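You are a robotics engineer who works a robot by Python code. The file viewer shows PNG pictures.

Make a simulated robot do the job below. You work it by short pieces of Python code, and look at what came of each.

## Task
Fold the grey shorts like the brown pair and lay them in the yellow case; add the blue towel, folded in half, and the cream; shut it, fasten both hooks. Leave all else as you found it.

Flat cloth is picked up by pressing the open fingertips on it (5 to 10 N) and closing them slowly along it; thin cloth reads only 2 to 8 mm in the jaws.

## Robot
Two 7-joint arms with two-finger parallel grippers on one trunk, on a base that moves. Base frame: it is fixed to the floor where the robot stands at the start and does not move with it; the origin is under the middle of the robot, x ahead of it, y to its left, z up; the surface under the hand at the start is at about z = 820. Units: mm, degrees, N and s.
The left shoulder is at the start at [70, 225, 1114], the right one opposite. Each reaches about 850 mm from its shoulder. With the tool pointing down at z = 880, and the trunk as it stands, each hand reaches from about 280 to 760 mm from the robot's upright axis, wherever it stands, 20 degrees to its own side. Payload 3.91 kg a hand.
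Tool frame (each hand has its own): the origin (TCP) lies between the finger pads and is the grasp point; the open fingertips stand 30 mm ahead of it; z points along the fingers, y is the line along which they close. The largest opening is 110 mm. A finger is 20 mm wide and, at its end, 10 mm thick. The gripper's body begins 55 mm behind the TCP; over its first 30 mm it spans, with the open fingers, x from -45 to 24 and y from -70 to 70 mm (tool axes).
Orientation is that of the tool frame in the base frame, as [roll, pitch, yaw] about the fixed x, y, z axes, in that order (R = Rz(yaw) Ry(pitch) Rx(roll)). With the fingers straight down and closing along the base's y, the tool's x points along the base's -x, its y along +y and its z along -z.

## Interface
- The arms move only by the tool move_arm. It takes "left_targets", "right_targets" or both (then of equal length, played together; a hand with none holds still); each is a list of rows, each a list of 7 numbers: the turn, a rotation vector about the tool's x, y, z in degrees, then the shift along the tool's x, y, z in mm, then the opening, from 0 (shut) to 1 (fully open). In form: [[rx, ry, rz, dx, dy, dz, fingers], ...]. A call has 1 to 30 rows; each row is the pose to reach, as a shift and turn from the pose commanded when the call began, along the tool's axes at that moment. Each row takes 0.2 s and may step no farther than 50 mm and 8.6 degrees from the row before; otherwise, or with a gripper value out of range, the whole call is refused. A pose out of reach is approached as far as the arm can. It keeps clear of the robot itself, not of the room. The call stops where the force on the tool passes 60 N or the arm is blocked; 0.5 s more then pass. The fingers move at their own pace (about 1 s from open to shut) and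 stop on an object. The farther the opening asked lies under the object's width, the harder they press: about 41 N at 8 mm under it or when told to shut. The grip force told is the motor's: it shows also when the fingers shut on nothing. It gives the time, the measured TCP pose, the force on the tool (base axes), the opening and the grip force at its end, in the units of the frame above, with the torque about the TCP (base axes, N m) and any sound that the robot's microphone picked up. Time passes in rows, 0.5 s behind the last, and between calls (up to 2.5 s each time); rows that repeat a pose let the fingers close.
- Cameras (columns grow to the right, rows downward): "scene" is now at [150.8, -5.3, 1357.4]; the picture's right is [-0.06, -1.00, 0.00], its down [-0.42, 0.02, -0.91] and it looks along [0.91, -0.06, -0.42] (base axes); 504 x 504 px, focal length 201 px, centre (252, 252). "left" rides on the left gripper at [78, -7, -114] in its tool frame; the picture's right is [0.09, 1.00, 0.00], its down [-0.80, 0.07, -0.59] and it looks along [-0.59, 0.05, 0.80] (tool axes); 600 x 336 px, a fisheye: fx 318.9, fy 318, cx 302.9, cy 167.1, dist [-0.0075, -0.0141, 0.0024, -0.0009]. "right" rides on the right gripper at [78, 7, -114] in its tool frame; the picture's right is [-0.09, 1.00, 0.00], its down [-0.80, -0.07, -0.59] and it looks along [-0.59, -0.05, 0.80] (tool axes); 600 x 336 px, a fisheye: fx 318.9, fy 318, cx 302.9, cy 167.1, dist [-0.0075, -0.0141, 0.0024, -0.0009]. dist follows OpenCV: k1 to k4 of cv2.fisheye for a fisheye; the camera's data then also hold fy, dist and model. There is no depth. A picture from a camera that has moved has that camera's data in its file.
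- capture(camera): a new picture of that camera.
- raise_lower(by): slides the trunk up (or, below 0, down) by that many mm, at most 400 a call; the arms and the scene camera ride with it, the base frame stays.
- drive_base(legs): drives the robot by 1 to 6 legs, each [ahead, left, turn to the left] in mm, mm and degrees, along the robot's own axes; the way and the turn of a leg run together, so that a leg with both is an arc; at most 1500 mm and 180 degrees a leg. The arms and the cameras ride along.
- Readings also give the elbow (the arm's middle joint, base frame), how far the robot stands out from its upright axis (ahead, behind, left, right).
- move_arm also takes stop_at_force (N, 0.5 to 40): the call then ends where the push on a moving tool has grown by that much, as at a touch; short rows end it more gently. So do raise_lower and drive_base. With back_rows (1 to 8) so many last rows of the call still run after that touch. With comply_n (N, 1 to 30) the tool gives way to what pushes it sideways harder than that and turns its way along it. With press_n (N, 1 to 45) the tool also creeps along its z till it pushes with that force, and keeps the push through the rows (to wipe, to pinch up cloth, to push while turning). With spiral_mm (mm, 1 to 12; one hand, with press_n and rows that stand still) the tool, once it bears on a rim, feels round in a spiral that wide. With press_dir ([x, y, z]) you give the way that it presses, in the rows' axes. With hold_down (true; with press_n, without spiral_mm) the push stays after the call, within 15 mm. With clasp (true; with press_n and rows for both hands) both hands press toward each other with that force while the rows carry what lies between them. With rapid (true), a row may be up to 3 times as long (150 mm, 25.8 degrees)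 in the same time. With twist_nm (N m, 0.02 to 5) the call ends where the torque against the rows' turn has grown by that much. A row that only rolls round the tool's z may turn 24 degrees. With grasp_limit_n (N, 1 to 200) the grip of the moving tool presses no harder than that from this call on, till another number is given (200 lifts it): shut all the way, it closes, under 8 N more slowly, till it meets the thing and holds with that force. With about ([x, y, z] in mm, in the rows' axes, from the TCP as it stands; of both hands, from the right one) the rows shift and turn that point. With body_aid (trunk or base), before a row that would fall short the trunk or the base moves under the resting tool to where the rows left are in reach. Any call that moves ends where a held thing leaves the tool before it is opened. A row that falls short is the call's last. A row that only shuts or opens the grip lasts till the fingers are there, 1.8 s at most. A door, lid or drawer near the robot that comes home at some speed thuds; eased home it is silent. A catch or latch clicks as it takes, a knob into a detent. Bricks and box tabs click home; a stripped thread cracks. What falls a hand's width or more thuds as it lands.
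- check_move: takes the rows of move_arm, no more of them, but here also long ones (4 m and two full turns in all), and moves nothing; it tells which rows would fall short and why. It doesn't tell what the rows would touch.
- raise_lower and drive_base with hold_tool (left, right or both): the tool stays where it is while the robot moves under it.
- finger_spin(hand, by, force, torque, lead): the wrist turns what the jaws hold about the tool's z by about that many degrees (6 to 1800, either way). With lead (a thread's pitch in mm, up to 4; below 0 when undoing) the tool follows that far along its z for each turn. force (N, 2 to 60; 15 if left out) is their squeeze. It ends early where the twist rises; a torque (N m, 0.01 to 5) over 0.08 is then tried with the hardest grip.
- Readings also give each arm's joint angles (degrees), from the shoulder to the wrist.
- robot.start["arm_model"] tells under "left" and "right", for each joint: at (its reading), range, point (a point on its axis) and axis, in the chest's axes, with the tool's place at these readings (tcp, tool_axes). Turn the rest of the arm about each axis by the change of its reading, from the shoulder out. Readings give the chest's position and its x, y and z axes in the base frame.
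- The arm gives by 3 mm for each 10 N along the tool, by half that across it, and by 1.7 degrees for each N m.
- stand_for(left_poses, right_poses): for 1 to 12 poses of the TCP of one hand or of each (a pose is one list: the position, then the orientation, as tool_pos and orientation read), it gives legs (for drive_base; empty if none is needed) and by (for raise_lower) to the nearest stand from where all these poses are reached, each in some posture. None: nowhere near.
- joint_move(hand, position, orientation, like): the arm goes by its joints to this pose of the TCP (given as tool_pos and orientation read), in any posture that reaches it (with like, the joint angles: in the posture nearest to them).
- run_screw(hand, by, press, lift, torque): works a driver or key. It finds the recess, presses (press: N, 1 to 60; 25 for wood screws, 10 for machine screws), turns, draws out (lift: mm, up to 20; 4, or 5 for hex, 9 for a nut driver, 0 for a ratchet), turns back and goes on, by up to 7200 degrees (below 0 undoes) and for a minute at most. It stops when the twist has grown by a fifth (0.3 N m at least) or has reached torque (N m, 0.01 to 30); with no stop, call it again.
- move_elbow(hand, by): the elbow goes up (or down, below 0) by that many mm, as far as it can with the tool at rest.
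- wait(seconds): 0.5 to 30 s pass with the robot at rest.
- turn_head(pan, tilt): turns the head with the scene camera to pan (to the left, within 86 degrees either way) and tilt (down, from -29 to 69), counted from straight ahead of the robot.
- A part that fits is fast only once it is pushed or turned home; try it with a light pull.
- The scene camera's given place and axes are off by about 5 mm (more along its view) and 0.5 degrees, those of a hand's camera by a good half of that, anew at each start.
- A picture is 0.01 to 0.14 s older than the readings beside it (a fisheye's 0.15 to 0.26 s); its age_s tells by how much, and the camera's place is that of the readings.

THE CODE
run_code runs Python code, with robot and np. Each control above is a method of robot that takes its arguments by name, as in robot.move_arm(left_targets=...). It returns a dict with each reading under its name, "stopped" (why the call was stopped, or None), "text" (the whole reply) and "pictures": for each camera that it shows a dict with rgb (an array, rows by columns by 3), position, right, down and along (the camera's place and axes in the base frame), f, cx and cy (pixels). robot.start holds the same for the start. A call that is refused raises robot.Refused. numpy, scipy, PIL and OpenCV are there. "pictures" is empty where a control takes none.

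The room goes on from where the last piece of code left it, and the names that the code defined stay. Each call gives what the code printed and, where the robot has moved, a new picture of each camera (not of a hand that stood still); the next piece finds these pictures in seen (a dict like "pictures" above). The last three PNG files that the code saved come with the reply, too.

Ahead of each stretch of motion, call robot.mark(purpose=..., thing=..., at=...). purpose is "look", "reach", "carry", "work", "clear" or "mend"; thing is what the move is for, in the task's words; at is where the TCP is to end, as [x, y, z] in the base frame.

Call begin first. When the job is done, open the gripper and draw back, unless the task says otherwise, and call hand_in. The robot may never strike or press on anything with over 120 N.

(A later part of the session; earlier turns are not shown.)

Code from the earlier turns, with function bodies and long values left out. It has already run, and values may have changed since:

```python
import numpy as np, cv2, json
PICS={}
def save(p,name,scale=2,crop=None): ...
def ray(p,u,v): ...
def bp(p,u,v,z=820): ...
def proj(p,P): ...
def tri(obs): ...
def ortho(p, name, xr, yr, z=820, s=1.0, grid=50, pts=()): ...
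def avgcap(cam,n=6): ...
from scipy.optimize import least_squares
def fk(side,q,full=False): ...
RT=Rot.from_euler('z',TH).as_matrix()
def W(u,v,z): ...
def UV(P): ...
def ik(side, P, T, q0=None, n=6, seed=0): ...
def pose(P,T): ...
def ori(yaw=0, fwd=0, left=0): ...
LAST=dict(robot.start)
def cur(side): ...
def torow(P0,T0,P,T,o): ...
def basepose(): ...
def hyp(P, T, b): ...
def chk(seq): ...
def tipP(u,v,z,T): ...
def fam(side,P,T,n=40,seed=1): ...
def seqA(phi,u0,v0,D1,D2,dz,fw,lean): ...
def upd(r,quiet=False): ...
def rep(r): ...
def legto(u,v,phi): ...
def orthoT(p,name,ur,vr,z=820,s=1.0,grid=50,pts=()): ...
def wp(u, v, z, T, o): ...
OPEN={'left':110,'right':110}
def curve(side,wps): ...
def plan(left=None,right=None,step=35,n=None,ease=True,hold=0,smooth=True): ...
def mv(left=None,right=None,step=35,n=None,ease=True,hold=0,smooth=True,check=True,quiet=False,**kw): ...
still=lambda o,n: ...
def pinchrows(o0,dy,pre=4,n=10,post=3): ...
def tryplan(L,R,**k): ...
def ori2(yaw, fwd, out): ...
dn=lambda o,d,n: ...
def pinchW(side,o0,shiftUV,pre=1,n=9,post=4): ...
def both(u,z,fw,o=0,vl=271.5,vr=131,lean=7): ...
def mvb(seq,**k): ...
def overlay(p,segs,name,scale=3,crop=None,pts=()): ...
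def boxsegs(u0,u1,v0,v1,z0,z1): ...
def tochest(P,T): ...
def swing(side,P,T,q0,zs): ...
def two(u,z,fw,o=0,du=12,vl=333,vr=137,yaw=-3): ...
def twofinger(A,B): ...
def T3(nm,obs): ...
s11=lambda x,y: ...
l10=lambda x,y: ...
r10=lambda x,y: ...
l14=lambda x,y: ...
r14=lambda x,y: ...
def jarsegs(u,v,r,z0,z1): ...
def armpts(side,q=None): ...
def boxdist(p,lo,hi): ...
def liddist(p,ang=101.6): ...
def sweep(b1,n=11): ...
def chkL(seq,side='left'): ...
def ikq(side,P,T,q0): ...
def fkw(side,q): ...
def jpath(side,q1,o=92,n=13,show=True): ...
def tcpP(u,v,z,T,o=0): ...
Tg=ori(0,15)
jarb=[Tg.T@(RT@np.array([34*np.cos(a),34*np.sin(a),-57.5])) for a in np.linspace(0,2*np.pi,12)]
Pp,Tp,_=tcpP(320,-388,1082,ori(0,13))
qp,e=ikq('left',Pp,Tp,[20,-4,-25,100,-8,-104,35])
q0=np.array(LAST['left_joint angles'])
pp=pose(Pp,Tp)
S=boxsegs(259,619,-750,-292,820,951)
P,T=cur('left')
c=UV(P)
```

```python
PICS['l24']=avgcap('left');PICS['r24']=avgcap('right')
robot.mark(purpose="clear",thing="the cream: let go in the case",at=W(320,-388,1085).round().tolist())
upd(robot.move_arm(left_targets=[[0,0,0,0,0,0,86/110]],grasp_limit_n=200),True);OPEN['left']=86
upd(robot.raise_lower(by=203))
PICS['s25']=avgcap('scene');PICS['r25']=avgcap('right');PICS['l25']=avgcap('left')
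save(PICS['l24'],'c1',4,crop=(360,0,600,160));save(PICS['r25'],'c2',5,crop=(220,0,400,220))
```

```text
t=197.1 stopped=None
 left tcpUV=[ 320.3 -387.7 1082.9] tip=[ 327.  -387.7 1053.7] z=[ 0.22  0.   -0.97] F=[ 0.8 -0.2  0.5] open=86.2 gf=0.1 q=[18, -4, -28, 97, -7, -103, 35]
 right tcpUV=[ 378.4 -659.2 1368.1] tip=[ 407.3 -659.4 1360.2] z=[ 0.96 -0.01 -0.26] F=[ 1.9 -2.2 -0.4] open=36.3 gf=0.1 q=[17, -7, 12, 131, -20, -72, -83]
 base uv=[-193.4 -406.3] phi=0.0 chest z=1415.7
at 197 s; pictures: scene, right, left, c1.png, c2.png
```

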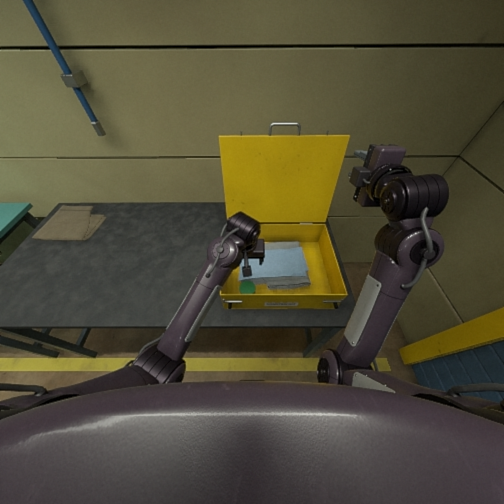

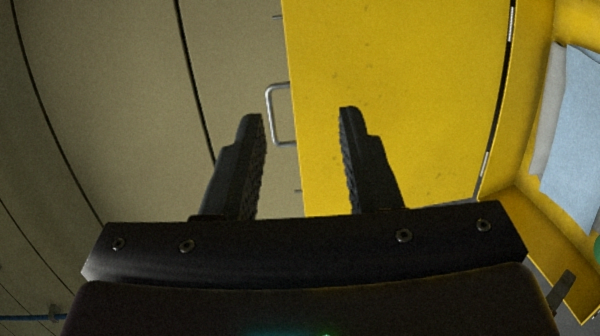

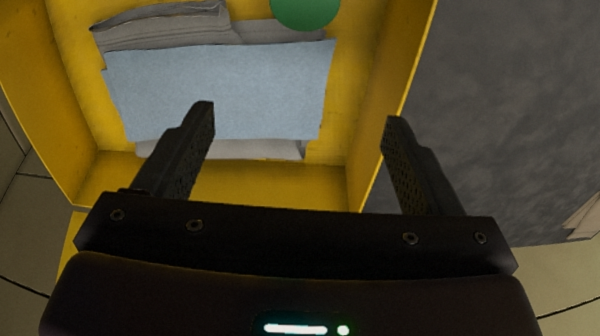

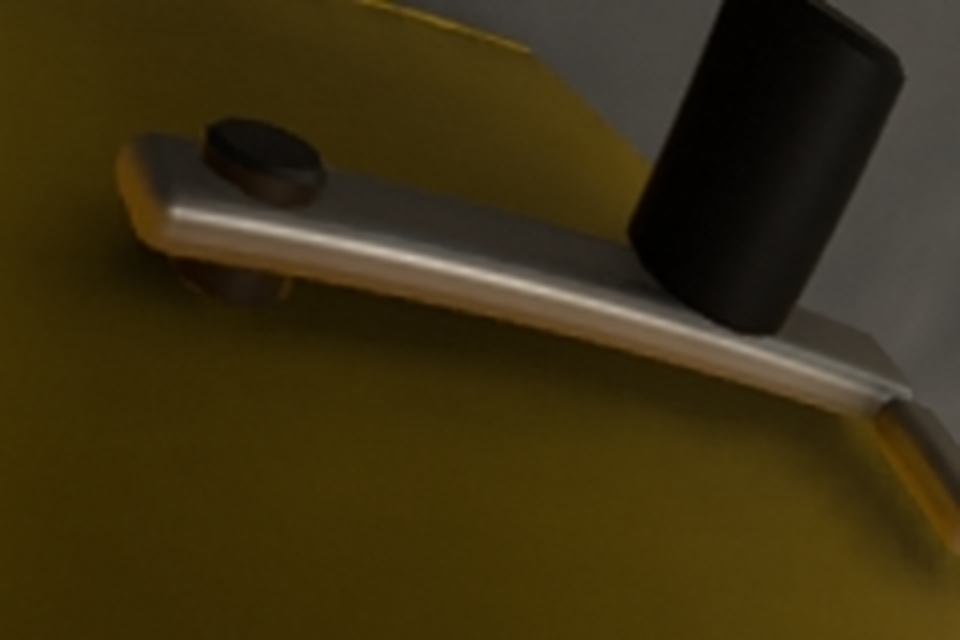

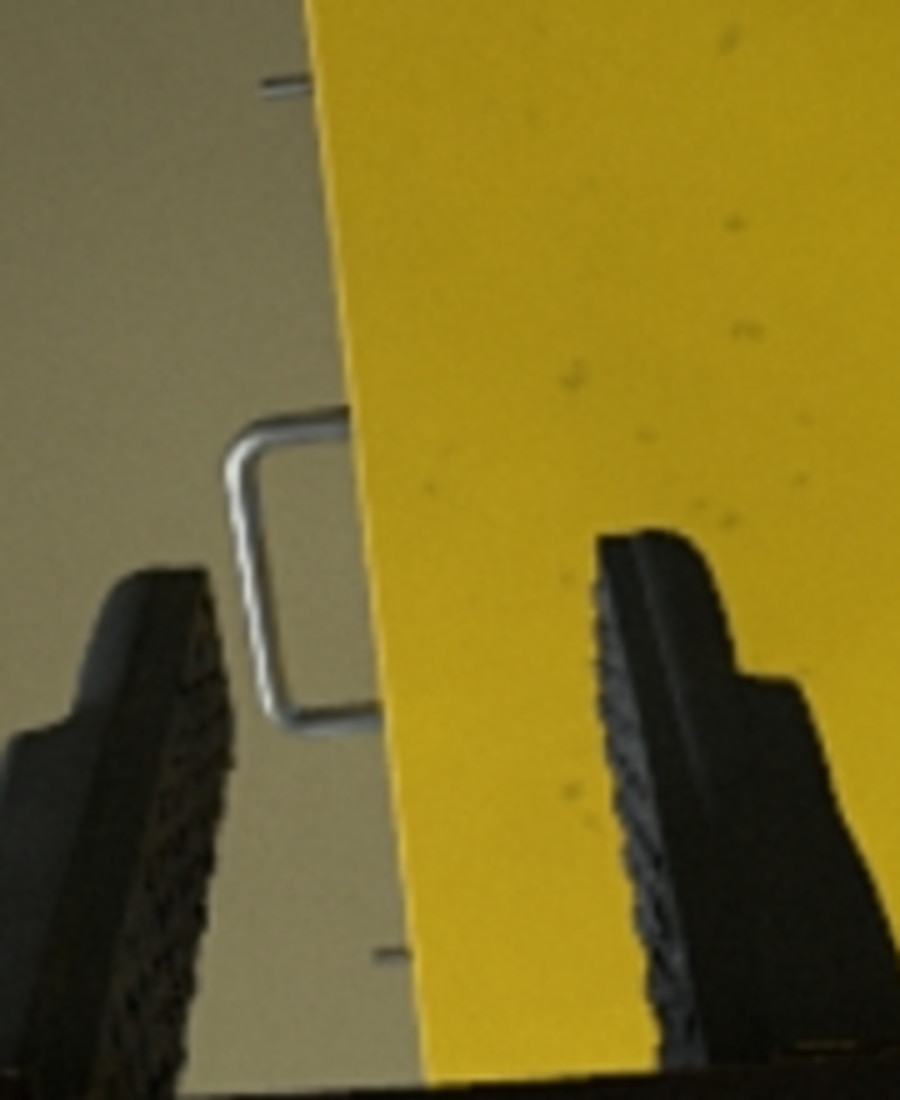

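```python
def line_uz(obs):
    A=[];b=[]
    for p,x,y in obs:
        o,d=ray(p,x,y);o=UV(o);d=UV(d);n=np.array([-d[2],d[0]]);n/=np.linalg.norm(n);A.append(n);b.append(n@o[[0,2]])
    A=np.array(A);b=np.array(b);s=np.linalg.lstsq(A,b,rcond=None)[0];return s.round(1),(A@s-b).round(1)
print('hinge L cam',line_uz([(PICS['l11'],559,67.5),(PICS['l11'],511,192.5),(PICS['l16'],545,154),(PICS['l14'],316,11),(PICS['l14'],311,52),(PICS['l10'],344,24)]))
print('hinge R cam',line_uz([(PICS['r11'],14,46),(PICS['r11'],67.5,170),(PICS['r16'],11,98),(PICS['r16'],49,195),(PICS['r14'],288.5,22),(PICS['r25'],511,25),(PICS['r25'],487,163),(PICS['r24'],413,22),(PICS['r17'],450,66)]))
print('bar',line_uz([(PICS['r25'],220+252/5,600/5),(PICS['r24'],140,148),(PICS['r17'],174,178),(PICS['r10'],40,160),(PICS['r14'],31,205)]))
def onplane_u(p,x,y,u):
    o,d=ray(p,x,y);o=UV(o);d=UV(d);return (o+d*(u-o[0])/d[0]).round(1)
p=PICS['l24'];print('cam',UV(p['position']).round(1))
for u in(245,247,249,251):
    print(u,'rivet',onplane_u(p,360+262/4,150/4,u-1.5),'knob base',onplane_u(p,360+715/4,268/4,u))
print('washer',onplane_u(p,360+235/4,275/4,258))
for u in(245,249): print('l2 knob base',onplane_u(PICS['l2'],98/4,365/4,u))
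print('l2 knob tip',[onplane_u(PICS['l2'],70/4,195/4,u) for u in(215,220,225)], UV(PICS['l2']['position']).round())
```

```text
hinge L cam (array([612.8, 958.6]), array([ 0.5, -0.1, -0.4, -0.2,  0.5, -0.3]))
hinge R cam (array([611. , 961.6]), array([ 0.3, -0.4,  0.2, -1.3, -2. , -1.7,  1.8,  2.1,  0.8]))
bar (array([ 689.8, 1346.3]), array([-1. , -1.5, -1.1,  1. ,  2.5]))
cam [ 219.5 -394.3  974.1]
245 rivet [ 243.5 -368.9  917.4] knob base [ 245.  -332.7  912.9]
247 rivet [ 245.5 -366.8  912.7] knob base [ 247.  -327.8  908.1]
249 rivet [ 247.5 -364.7  908. ] knob base [ 249.  -323.   903.3]
251 rivet [ 249.5 -362.6  903.3] knob base [ 251.  -318.2  898.5]
washer [ 258.  -362.4  905. ]
l2 knob base [ 245.  -317.9  915.2]
l2 knob base [ 249.  -329.5  905.7]
l2 knob tip [array([ 215. , -263.2,  959.5]), array([ 220. , -291. ,  936.3]), array([ 225. , -318.8,  913.2])] [ 203. -197. 1014.]
at 197 s; pictures: none, as the robot has not moved
```

```python
Pw,Tw,_=wp(180,-326,955,ori(0,50),30)
for q0 in([-10,10,-20,110,0,-50,30],[0,25,-50,110,-20,-50,60]):
    qw,e=ikq('left',Pw,Tw,q0);print(qw.round(),e);jpath('left',qw,o=86,n=9)
HG=np.array([612,960.]);RB=394.
def barpose(ang,fwd,depth=18,o=0,v=-520):
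    a=np.radians(ang);T=ori2(90,fwd,0);B=W(HG[0]-RB*np.cos(a),v,HG[1]+RB*np.sin(a))
    return (B+(depth-30)*T[:,2],T,o)
Eb=(-193.4,-406.3,0,0)
print(chkL([(Eb,barpose(101.4,75,-50)),(Eb,barpose(101.4,75))]+[(Eb,barpose(a,f)) for a,f in((85,75),(70,73),(55,68),(40,62),(25,56),(12,52),(0,48))],'right'))
```

```text
[-34.   9. -40. 116.  44. -26.  -9.] 0.003269605947836095
0.0 [ 323. -389. 1056.] [ 0.23  0.   -0.97] low 1053 jar 463 elbow [ -12. -213. 1138.]
0.12 [ 313. -402. 1025.] [ 0.28 -0.09 -0.95] low 1018 jar 455 elbow [ -44. -205. 1127.]
0.25 [ 301. -410. 1000.] [ 0.35 -0.16 -0.92] low 989 jar 447 elbow [ -78. -197. 1119.]
0.38 [ 288. -411.  981.] [ 0.42 -0.21 -0.88] low 967 jar 436 elbow [-112. -189. 1116.]
0.5 [ 273. -406.  967.] [ 0.5  -0.22 -0.84] low 951 jar 420 elbow [-146. -181. 1116.]
0.62 [ 255. -394.  957.] [ 0.58 -0.2  -0.79] low 942 jar 399 elbow [-180. -172. 1121.]
0.75 [ 233. -376.  951.] [ 0.65 -0.16 -0.74] low 937 jar 372 elbow [-214. -164. 1130.]
0.88 [ 209. -353.  951.] [ 0.72 -0.09 -0.69] low 939 jar 338 elbow [-245. -156. 1143.]
1.0 [ 180. -326.  955.] [ 0.77  0.   -0.64] low 947 jar 301 elbow [-275. -148. 1160.]
[-20.  22. -55. 115.  57. -34.   1.] 0.005300238892612604
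0.0 [ 323. -389. 1056.] [ 0.23  0.   -0.97] low 1053 jar 463 elbow [ -12. -213. 1138.]
0.12 [ 317. -396. 1029.] [ 0.29 -0.06 -0.95] low 1023 jar 454 elbow [ -36. -197. 1128.]
0.25 [ 308. -400. 1005.] [ 0.36 -0.1  -0.93] low 997 jar 444 elbow [ -61. -181. 1122.]
0.38 [ 296. -399.  986.] [ 0.44 -0.13 -0.89] low 975 jar 431 elbow [ -87. -164. 1118.]
0.5 [ 280. -393.  971.] [ 0.52 -0.14 -0.85] low 959 jar 415 elbow [-113. -148. 1117.]
0.62 [ 261. -383.  960.] [ 0.59 -0.13 -0.8 ] low 948 jar 394 elbow [-138. -132. 1120.]
0.75 [ 238. -368.  954.] [ 0.66 -0.1  -0.75] low 942 jar 367 elbow [-163. -115. 1126.]
0.88 [ 211. -349.  952.] [ 0.72 -0.06 -0.7 ] low 942 jar 336 elbow [-187.  -99. 1134.]
1.0 [ 180. -326.  955.] [ 0.77  0.   -0.64] low 947 jar 301 elbow [-210.  -83. 1146.]
every row is in reach
at 197 s; pictures: scene
```

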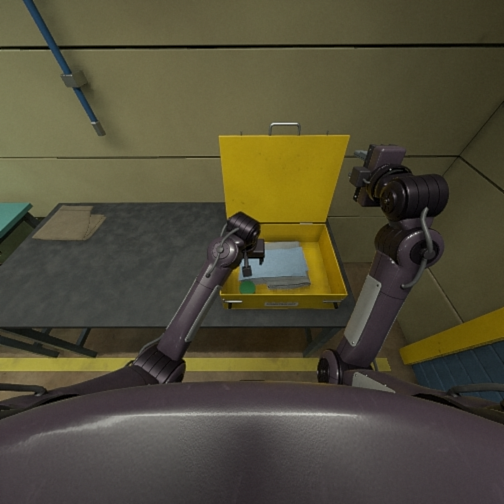

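```python
robot.mark(purpose="reach",thing="the case's lid: handle",at=barpose(101.4,75)[0].round().tolist())
L=[wp(265,-355,1070,ori(0,42),55),wp(170,-326,975,ori(0,50),30)]
R=[wp(520,-570,1368,ori2(90,75,0),30),barpose(101.4,75,-55,28)]
print(tryplan(L,R,step=26))
r=mv(L,R,step=26)
PICS['r26']=avgcap('right');PICS['l26']=avgcap('left')
save(PICS['r26'],'c2',4,crop=(180,0,440,230))
```

```text
(14, 'every row is in reach')
t=200.9 stopped=None
 left tcpUV=[ 147.4 -326.4  995. ] tip=[ 170.4 -326.5  975.8] z=[ 0.77 -0.   -0.64] F=[-1.9  0.6  0.9] open=31.1 gf=0.1 q=[76, 21, -143, 123, 6, -90, 133]
 right tcpUV=[ 607.4 -518.8 1369.7] tip=[ 636.3 -518.8 1361.9] z=[ 0.97  0.   -0.26] F=[ 0.1 -1.4  0.2] open=27.4 gf=0.1 q=[53, 5, -26, 74, 8, -52, -70]
 base uv=[-193.4 -406.3] phi=0.0 chest z=1415.5
left joints allow a turn about the tool's z of: [360.0, -50.0]
right joints allow a turn about the tool's z of: [70.0, -240.0]
at 201 s; pictures: scene, right, left, c2.png
```

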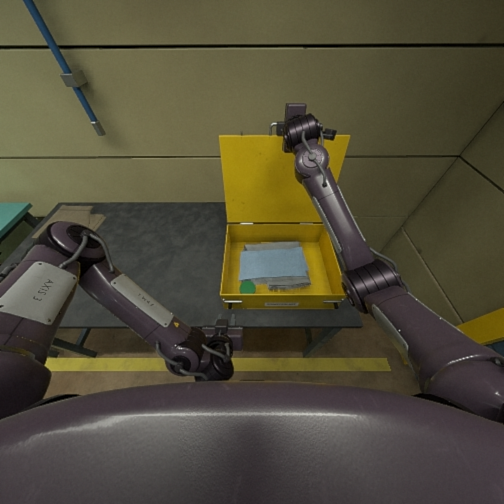

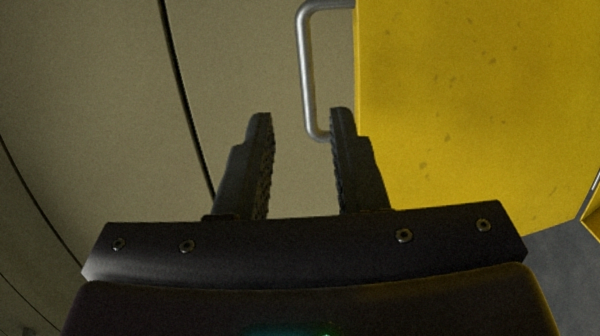

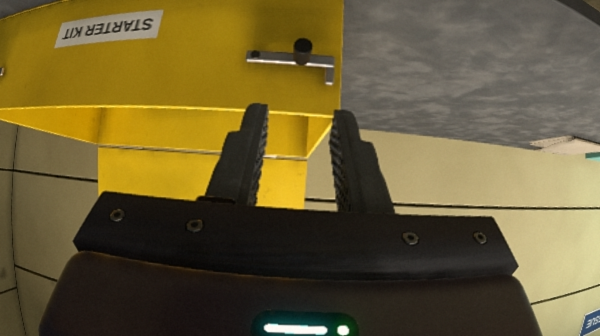

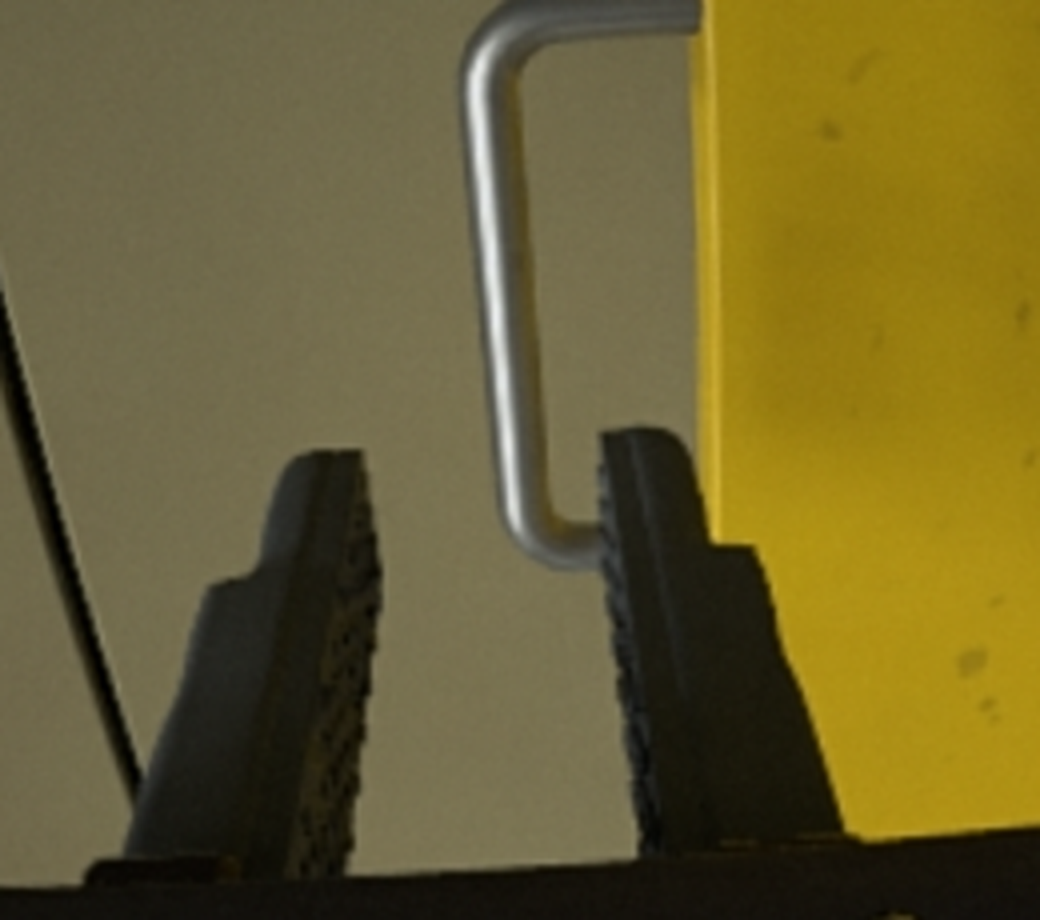

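```python
r25=lambda x,y:(PICS['r25'],220+x/5,y/5);r26=lambda x,y:(PICS['r26'],180+x/4,y/4)
print('bar',line_uz([r26(495,100),r26(523,480),r25(238,480),r25(268,690),(PICS['r24'],140,148)]))
print('lid edge',line_uz([r26(712,100),r26(718,480),r25(355,450),r25(380,690)]))
T3('corner R',[r26(490,20),r25(232,435)]);T3('corner L',[r26(527,547),r25(273,722)])
for px in((495,100),(523,480),(490,20),(527,547)): print(px,[onplane_u(*r26(*px),u) for u in(690,700)])
print('gap edge',onplane_u(*r26(700,300),688))
```

```text
bar (array([ 684.7, 1346.3]), array([ 1. , -0. , -0.1, -1.1,  0.3]))
lid edge (array([ 673.9, 1314.5]), array([ 0. , -0. ,  0.5, -0.5]))
corner R [ 696.6 -572.5 1343.4] [1.7, 1.7]
corner L [ 679.5 -484.9 1348. ] [0.9, 0.9]
(495, 100) [array([ 690. , -559.4, 1344. ]), array([ 700. , -557.5, 1341.4])]
(523, 480) [array([ 690. , -491.3, 1345. ]), array([ 700. , -485.8, 1342.6])]
(490, 20) [array([ 690. , -572.5, 1343.6]), array([ 700. , -571.2, 1341. ])]
(527, 547) [array([ 690. , -477.4, 1345.4]), array([ 700. , -471.2, 1342.9])]
gap edge [ 688.  -520.6 1311.5]
at 201 s; pictures: none, as the robot has not moved
```

```python
ps=avgcap('scene'); pr=avgcap('right'); pl=avgcap('left')
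save(ps,'s.png',2); save(pr,'r.png',2); save(pl,'l.png',2)
print(LAST['text'] if 'text' in LAST else LAST.keys())
```

```text
t: 0.0
left_tool_pos: [532.0, 337.3, 1075.0]
left_orientation: [-179.9, 0.3, 180.0]
left_wrist_force: [0.0, 0.0, 0.0]
left_torque: [0.0, 0.0, 0.0]
left_opening: 109.9
left_gripper_force: 0.0
left_joint angles: [146.1, 31.6, -146.5, 77.3, -83.7, 47.5, 114.8]
left_elbow: [230.0, 373.0, 1322.0]
right_tool_pos: [451.7, -185.6, 995.3]
right_orientation: [-179.9, -0.1, -180.0]
right_wrist_force: [0.0, 0.0, 0.0]
right_torque: [0.0, 0.0, 0.0]
right_opening: 109.9
right_gripper_force: 0.0
right_joint angles: [141.6, 36.2, -127.9, 110.4, -73.1, 35.8, 155.7]
right_elbow: [236.0, -390.0, 1303.0]
trunk travel left (down, up): [-609.0, 331.0]
robot x, y, heading: [-1.3, 2.1, -0.2]
stands out: [580.0, 260.0, 450.0, 470.0]
chest position: [4.6, 0.4, 1114.0]
chest axes: [[1.0, 0.0, -0.0041], [0.0, 1.0, -0.0004], [0.0041, 0.0004, 1.0]]
head pan, tilt: [-3.5, 24.5]
at 201 s; pictures: s.png.png, r.png.png, l.png.png
```

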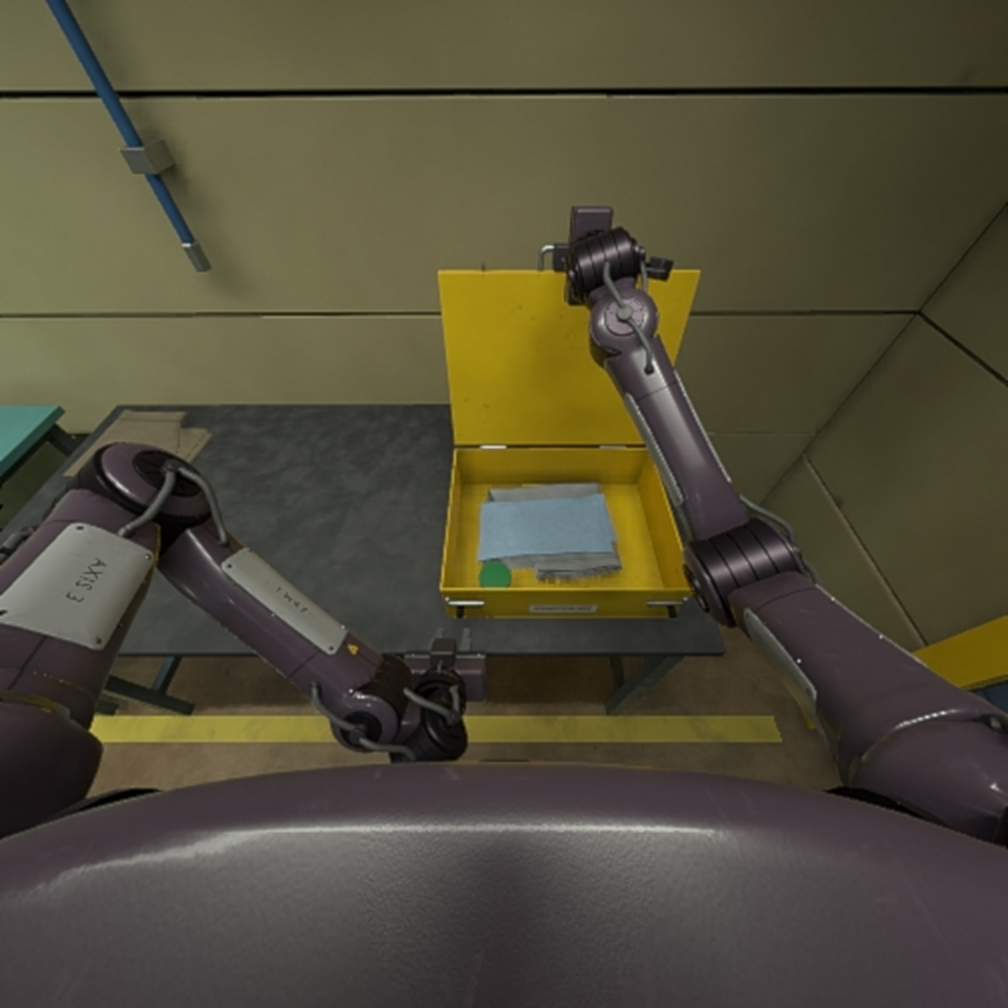

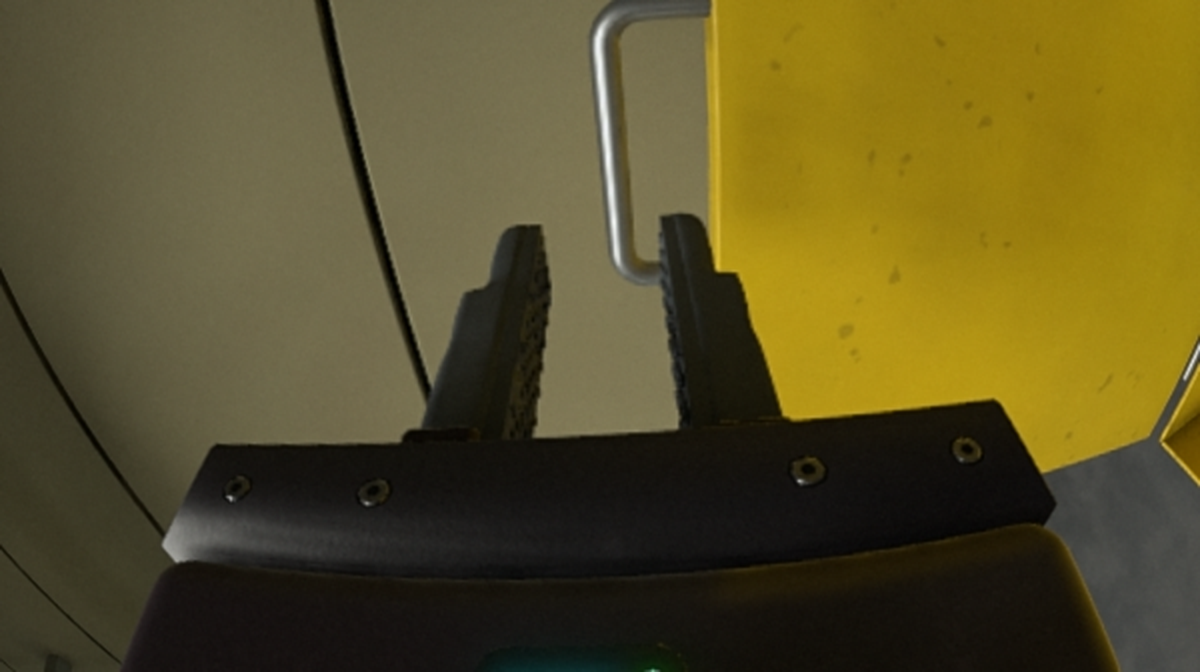

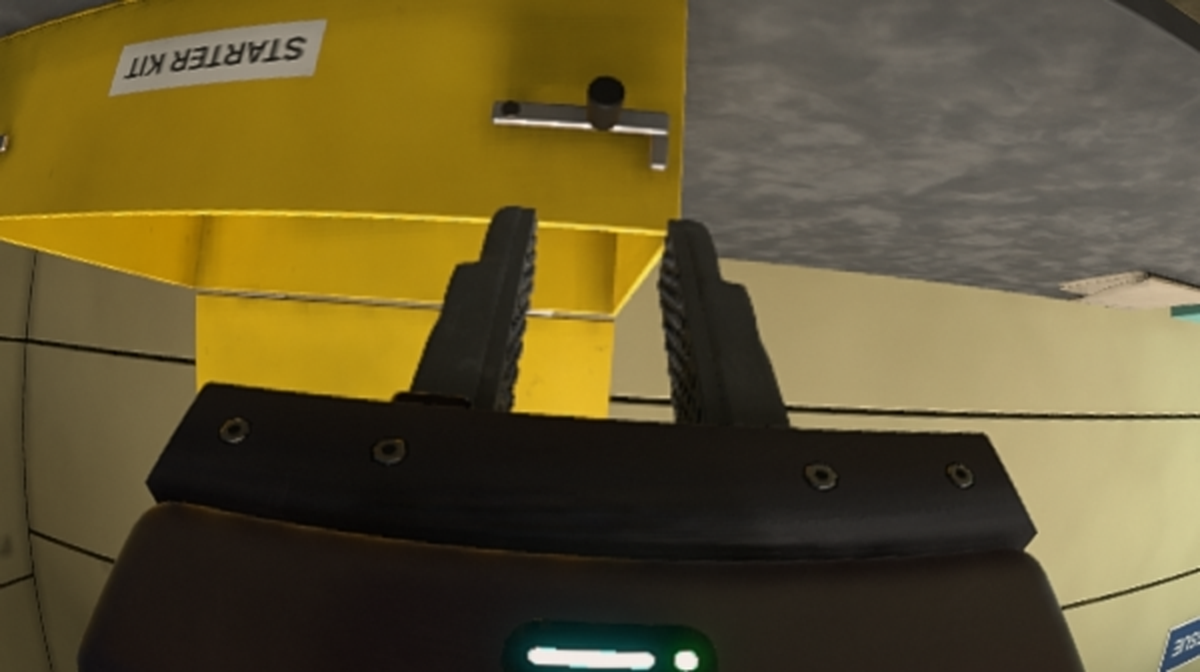

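```python
for s in('left','right'):
    P,T=cur(s);print(s,UV(P+30*T[:,2]).round(1),(RT.T@T[:,2]).round(3),LAST[s+'_joint angles'],LAST[s+'_opening'],LAST[s+'_wrist_force'])
print(HG,RB,OPEN)
g=barpose(101,75,18,27)
print('grasp tips',UV(g[0]+30*g[1][:,2]))
a=np.radians(101);B=(HG[0]-RB*np.cos(a),HG[1]+RB*np.sin(a));print(B)
overlay(pr,[((B[0],-477,B[1]),(B[0],-572,B[1])),((678,-292,1313),(678,-750,1313))],'r',2)
arc=[(101,75),(85,75),(70,73),(55,68),(40,62),(25,56),(12,52),(0,48)]
print(tryplan(None,[g]+[barpose(a,f,18,0) for a,f in arc[1:]],step=45))
q=np.array(LAST['right_joint angles'])
for a,f in arc:
    P,T,o=barpose(a,f);q,e=ikq('right',P,T,q);print(a,f,UV(P).round(),q.round(),round(e,2))
```

```text
left [ 170.4 -326.5  975.8] [ 0.767 -0.002 -0.641] [76.5, 21.3, -143.3, 123.2, 5.6, -89.9, 132.7] 31.1 [-2.0, 0.2, 0.9]
right [ 636.3 -518.8 1361.9] [ 0.965  0.    -0.261] [53.2, 5.3, -26.1, 74.2, 8.3, -52.0, -70.3] 27.4 [0.4, -1.3, 0.2]
[612. 960.] 394.0 {'left': 30, 'right': 28}
grasp tips [ 704.56540905 -520.         1342.10236747]
(np.float64(687.1787441783587), np.float64(1346.7611102783796))
(19, 'every row is in reach')
101 75 [ 676. -520. 1350.] [ 65.  -0. -25.  46.   6. -37. -69.] 0.0
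85 75 [ 566. -520. 1356.] [ 47.   9. -28.  85.  11. -55. -70.] 0.0
70 73 [ 466. -520. 1334.] [ 36.  19. -35. 108.  20. -66. -70.] 0.0
55 68 [ 375. -520. 1287.] [ 32.  35. -49. 125.  32. -75. -64.] 0.0
40 62 [ 300. -520. 1219.] [ 49.  52. -83. 134.  39. -79. -43.] 0.01
25 56 [ 245. -520. 1133.] [  78.   47. -129.  134.   49.  -80.  -23.] 0.01
12 52 [ 217. -520. 1049.] [  76.   37. -142.  125.   57.  -78.  -16.] 0.0
0 48 [ 209. -520.  968.] [  62.   38. -133.  114.   44.  -70.   -9.] 0.0
at 201 s; pictures: scene, r.png
```

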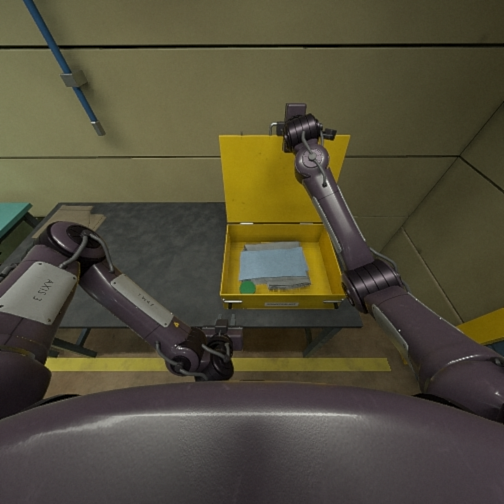

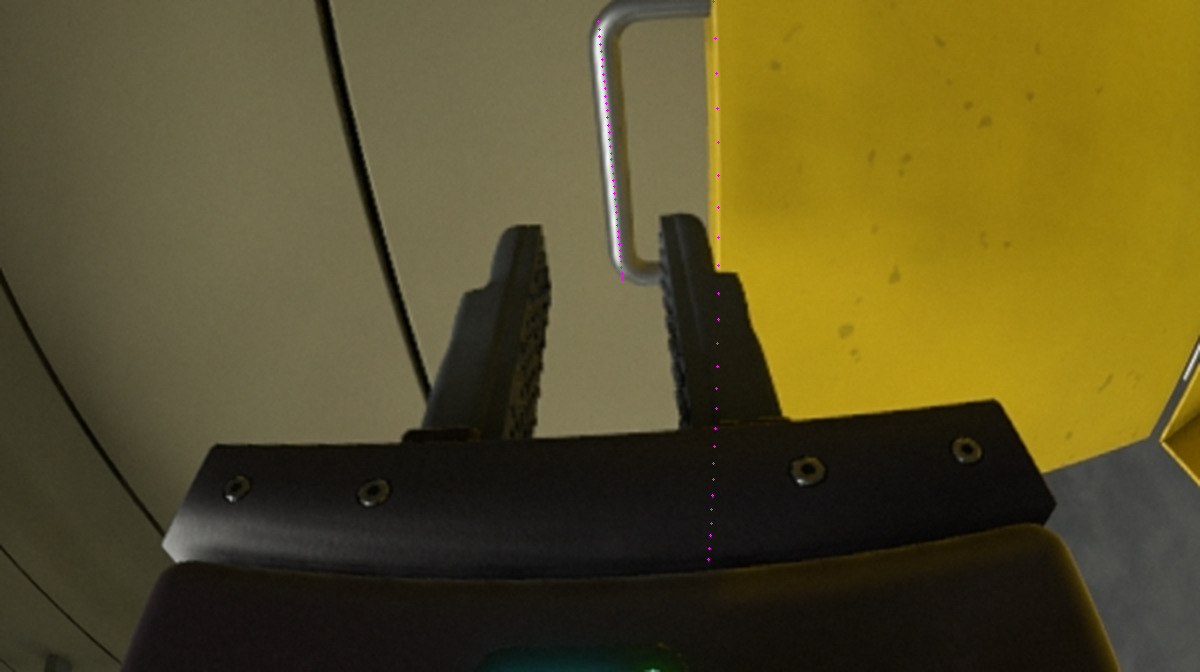

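```python
g=barpose(101,75,18,27)
robot.mark(purpose='reach',thing='handle of the yellow case lid',at=g[0].round().tolist())
r=mv(right=[g],n=5)
overlay(avgcap('right'),[((B[0],-477,B[1]),(B[0],-572,B[1])),((678,-292,1313),(678,-750,1313))],'r',2)
```

```text
t=202.7 stopped=None
 left tcpUV=[ 147.4 -326.3  994.6] tip=[ 170.4 -326.4  975.4] z=[ 0.77 -0.   -0.64] F=[-2.5  0.3  1.5] open=31.1 gf=0.0 q=[76, 21, -143, 123, 6, -90, 133]
 right tcpUV=[ 675.9 -520.1 1349.9] tip=[ 704.9 -520.1 1342.1] z=[ 0.97  0.   -0.26] F=[-0.1 -1.7  0. ] open=27.4 gf=0.1 q=[64, 0, -25, 49, 6, -38, -68]
 base uv=[-193.4 -406.3] phi=0.0 chest z=1415.5
right joints allow a turn about the tool's z of: [80.0, -230.0]
at 203 s; pictures: scene, right, r.png
```

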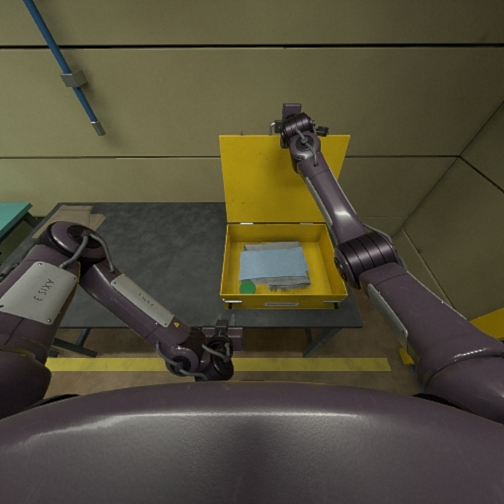

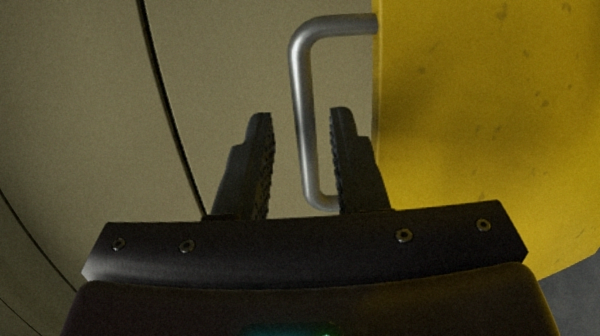

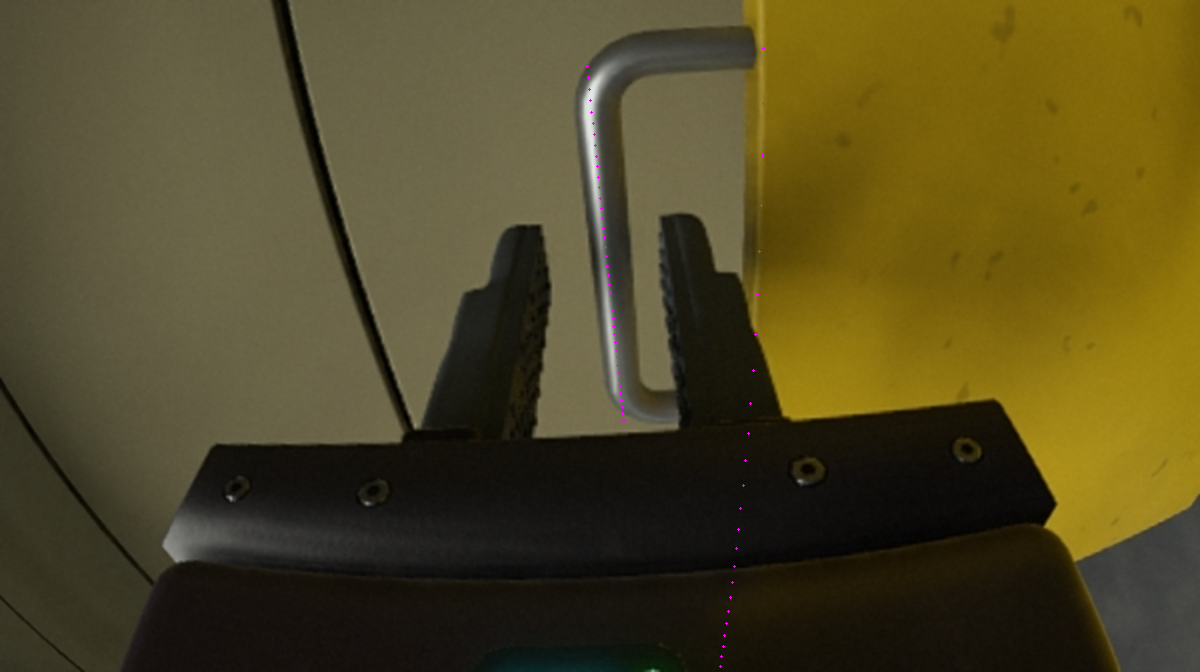

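```python
pr2=avgcap('right')
```

```text
at 203 s; pictures: none, as the robot has not moved
```

```python
T3('leg foot -v',[(pr,355.5,3.5),(pr2,377,23.5)])
T3('corner -v',[(pr,303,10),(pr2,303,35)])
T3('corner +v',[(pr,313,134),(pr2,314,200)])
save(pr,'a',5,(280,0,380,160));save(pr2,'b',4,(270,0,400,220))
```

```text
leg foot -v [ 699.9 -569.1 1304. ] [0.4, 0.4]
corner -v [ 700.4 -567.6 1340.3] [0.6, 0.6]
corner +v [ 694.7 -476.6 1343.1] [0.0, 0.0]
at 203 s; pictures: a.png, b.png
```

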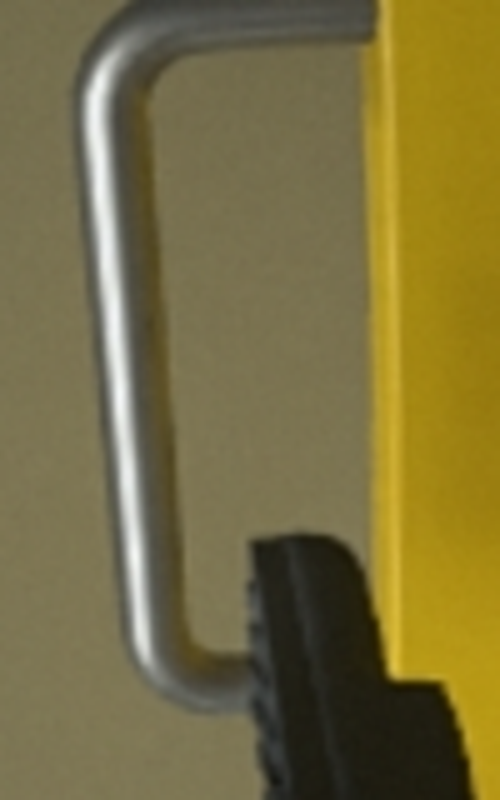

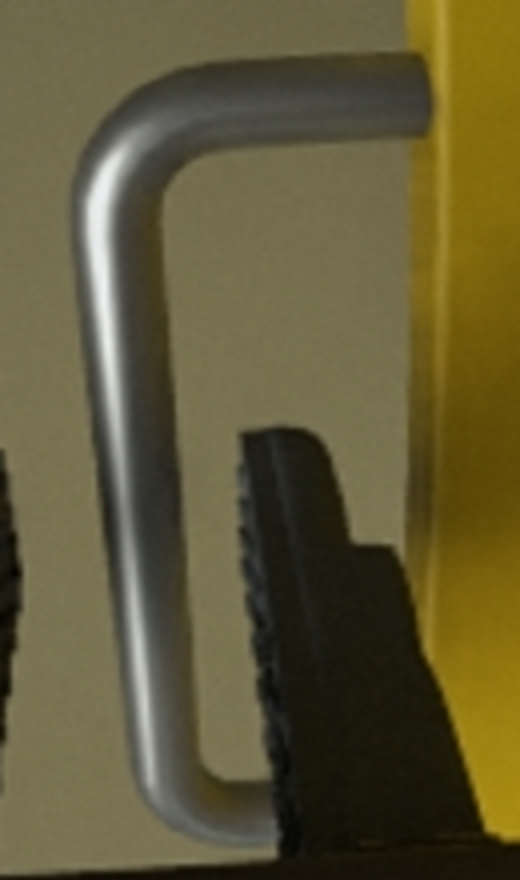

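```python
A_=lambda x,y:(pr,280+x/5-.5,y/5-.5);B_=lambda x,y:(pr2,270+x/4-.5,y/4-.5)
bar=[A_(78,120),A_(100,380),A_(125,620),A_(152,120),A_(170,380),A_(185,620),B_(72,220),B_(100,480),B_(132,760),B_(163,220),B_(180,480),B_(197,760)]
l1=[A_(250,49),A_(360,43),B_(330,55),B_(330,141),B_(410,52),B_(410,137)]
l2=[A_(230,657),A_(230,712),B_(245,782),B_(245,846)]
def dist(ob,P,d):
    o,r_=ray(*ob);n=np.cross(r_,d);n/=np.linalg.norm(n);return abs(n@(P-o))
def f(x):
    u,z,v1,v2,rad=x;a=np.radians(102.5);dl=RT@np.array([-np.cos(a),0,np.sin(a)]);dv=RT@np.array([0,1,0.])
    return [dist(o,W(u,-520,z),dv)-rad for o in bar]+[dist(o,W(u,v1,z),dl)-rad for o in l1]+[dist(o,W(u,v2,z),dl)-rad for o in l2]
s=least_squares(f,[692,1344,-572,-477,4.5]);print(s.x.round(1),s.fun.round(2))
P,T=cur('right');print(T.T@(W(s.x[0],-520,s.x[1])-P))
```

```text
[ 693.3 1344.3 -572.6 -474.5    4.5] [-0.39  0.2   0.08  0.56  0.05 -0.51 -0.09  0.14  0.25  0.57  0.07 -0.54
  0.1   0.06  0.1   0.08  0.15  0.01 -0.47 -0.43  0.03 -0.02]
[-0.12603135  0.8467736  18.24936455]
at 203 s; pictures: none, as the robot has not moved
```

```python
RB=393.
g=barpose(102,75,18,20)
P,T=cur('right')
rows=[torow(P,T,g[0],g[1],20),torow(P,T,g[0],g[1],0)]
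r=upd(robot.move_arm(right_targets=rows,grasp_limit_n=15));OPEN['right']=0
if 5<LAST['right_opening']<12:
    e=barpose(65,71)
    robot.mark(purpose='work',thing='lid of the yellow case',at=e[0].round().tolist())
    r=mv(right=[barpose(a,f) for a,f in[(95,75),(88,75),(80,74),(72,73),(65,71)]],step=24)
save(avgcap('right'),'r',2)
```

```text
t=204.6 stopped=None
 left tcpUV=[ 147.5 -326.   994.6] tip=[ 170.5 -326.1  975.4] z=[ 0.77 -0.   -0.64] F=[-3.2  0.5  1.9] open=31.1 gf=0.0 q=[76, 21, -143, 123, 6, -90, 133]
 right tcpUV=[ 681.3 -519.6 1345.4] tip=[ 710.3 -519.7 1337.6] z=[ 0.97 -0.   -0.26] F=[-3.  -0.9 -0.4] open=9.6 gf=21.7 q=[65, 0, -26, 46, 6, -37, -68]
 base uv=[-193.4 -406.3] phi=0.0 chest z=1415.4
right joints allow a turn about the tool's z of: [90.0, -230.0]
t=207.6 stopped=None
 left tcpUV=[ 148.2 -327.1  994.3] tip=[ 171.2 -327.1  975.1] z=[ 0.77 -0.   -0.64] F=[-0.7  1.6  0.8] open=31.1 gf=0.0 q=[76, 21, -144, 123, 6, -90, 133]
 right tcpUV=[ 436.3 -523.9 1322.7] tip=[ 464.7 -523.8 1313. ] z=[ 0.95  0.   -0.32] F=[  2.5  -2.3 -11.7] open=9.6 gf=21.0 q=[32, 22, -36, 116, 24, -70, -72]
 base uv=[-193.4 -406.4] phi=0.0 chest z=1415.7
right joints allow a turn about the tool's z of: [90.0, -260.0]
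at 208 s; pictures: scene, right, r.png
```

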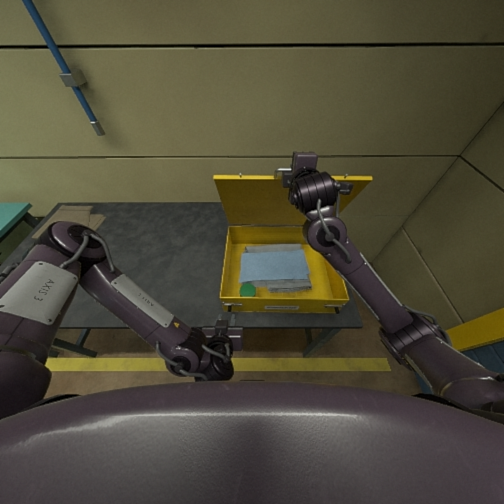

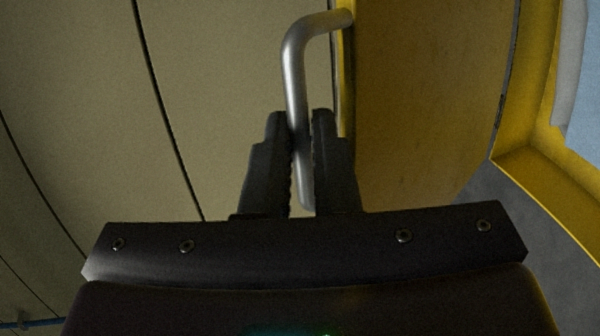

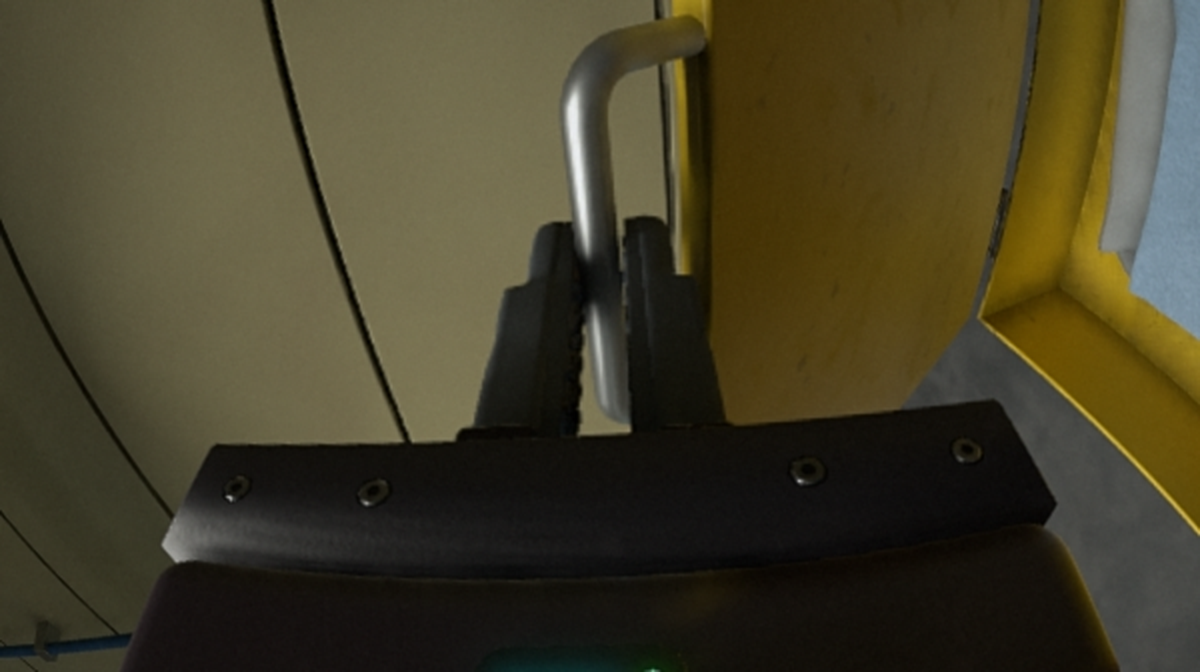

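```python
ps2=avgcap('scene');pl2=avgcap('left');pr3=avgcap('right')
c=(200,150,390,340)
save(ps,'a',5,c);save(ps2,'b',5,c);save(pl2,'l',2)
print(ps['position'],ps2['position'],ps['along'],ps2['along'])
```

```text
[  24.4 -407.6 1616.6] [  27.3 -408.1 1616.7] [ 0.6004  0.1239 -0.7901] [ 0.5989  0.1241 -0.7912]
at 208 s; pictures: a.png, b.png, l.png
```

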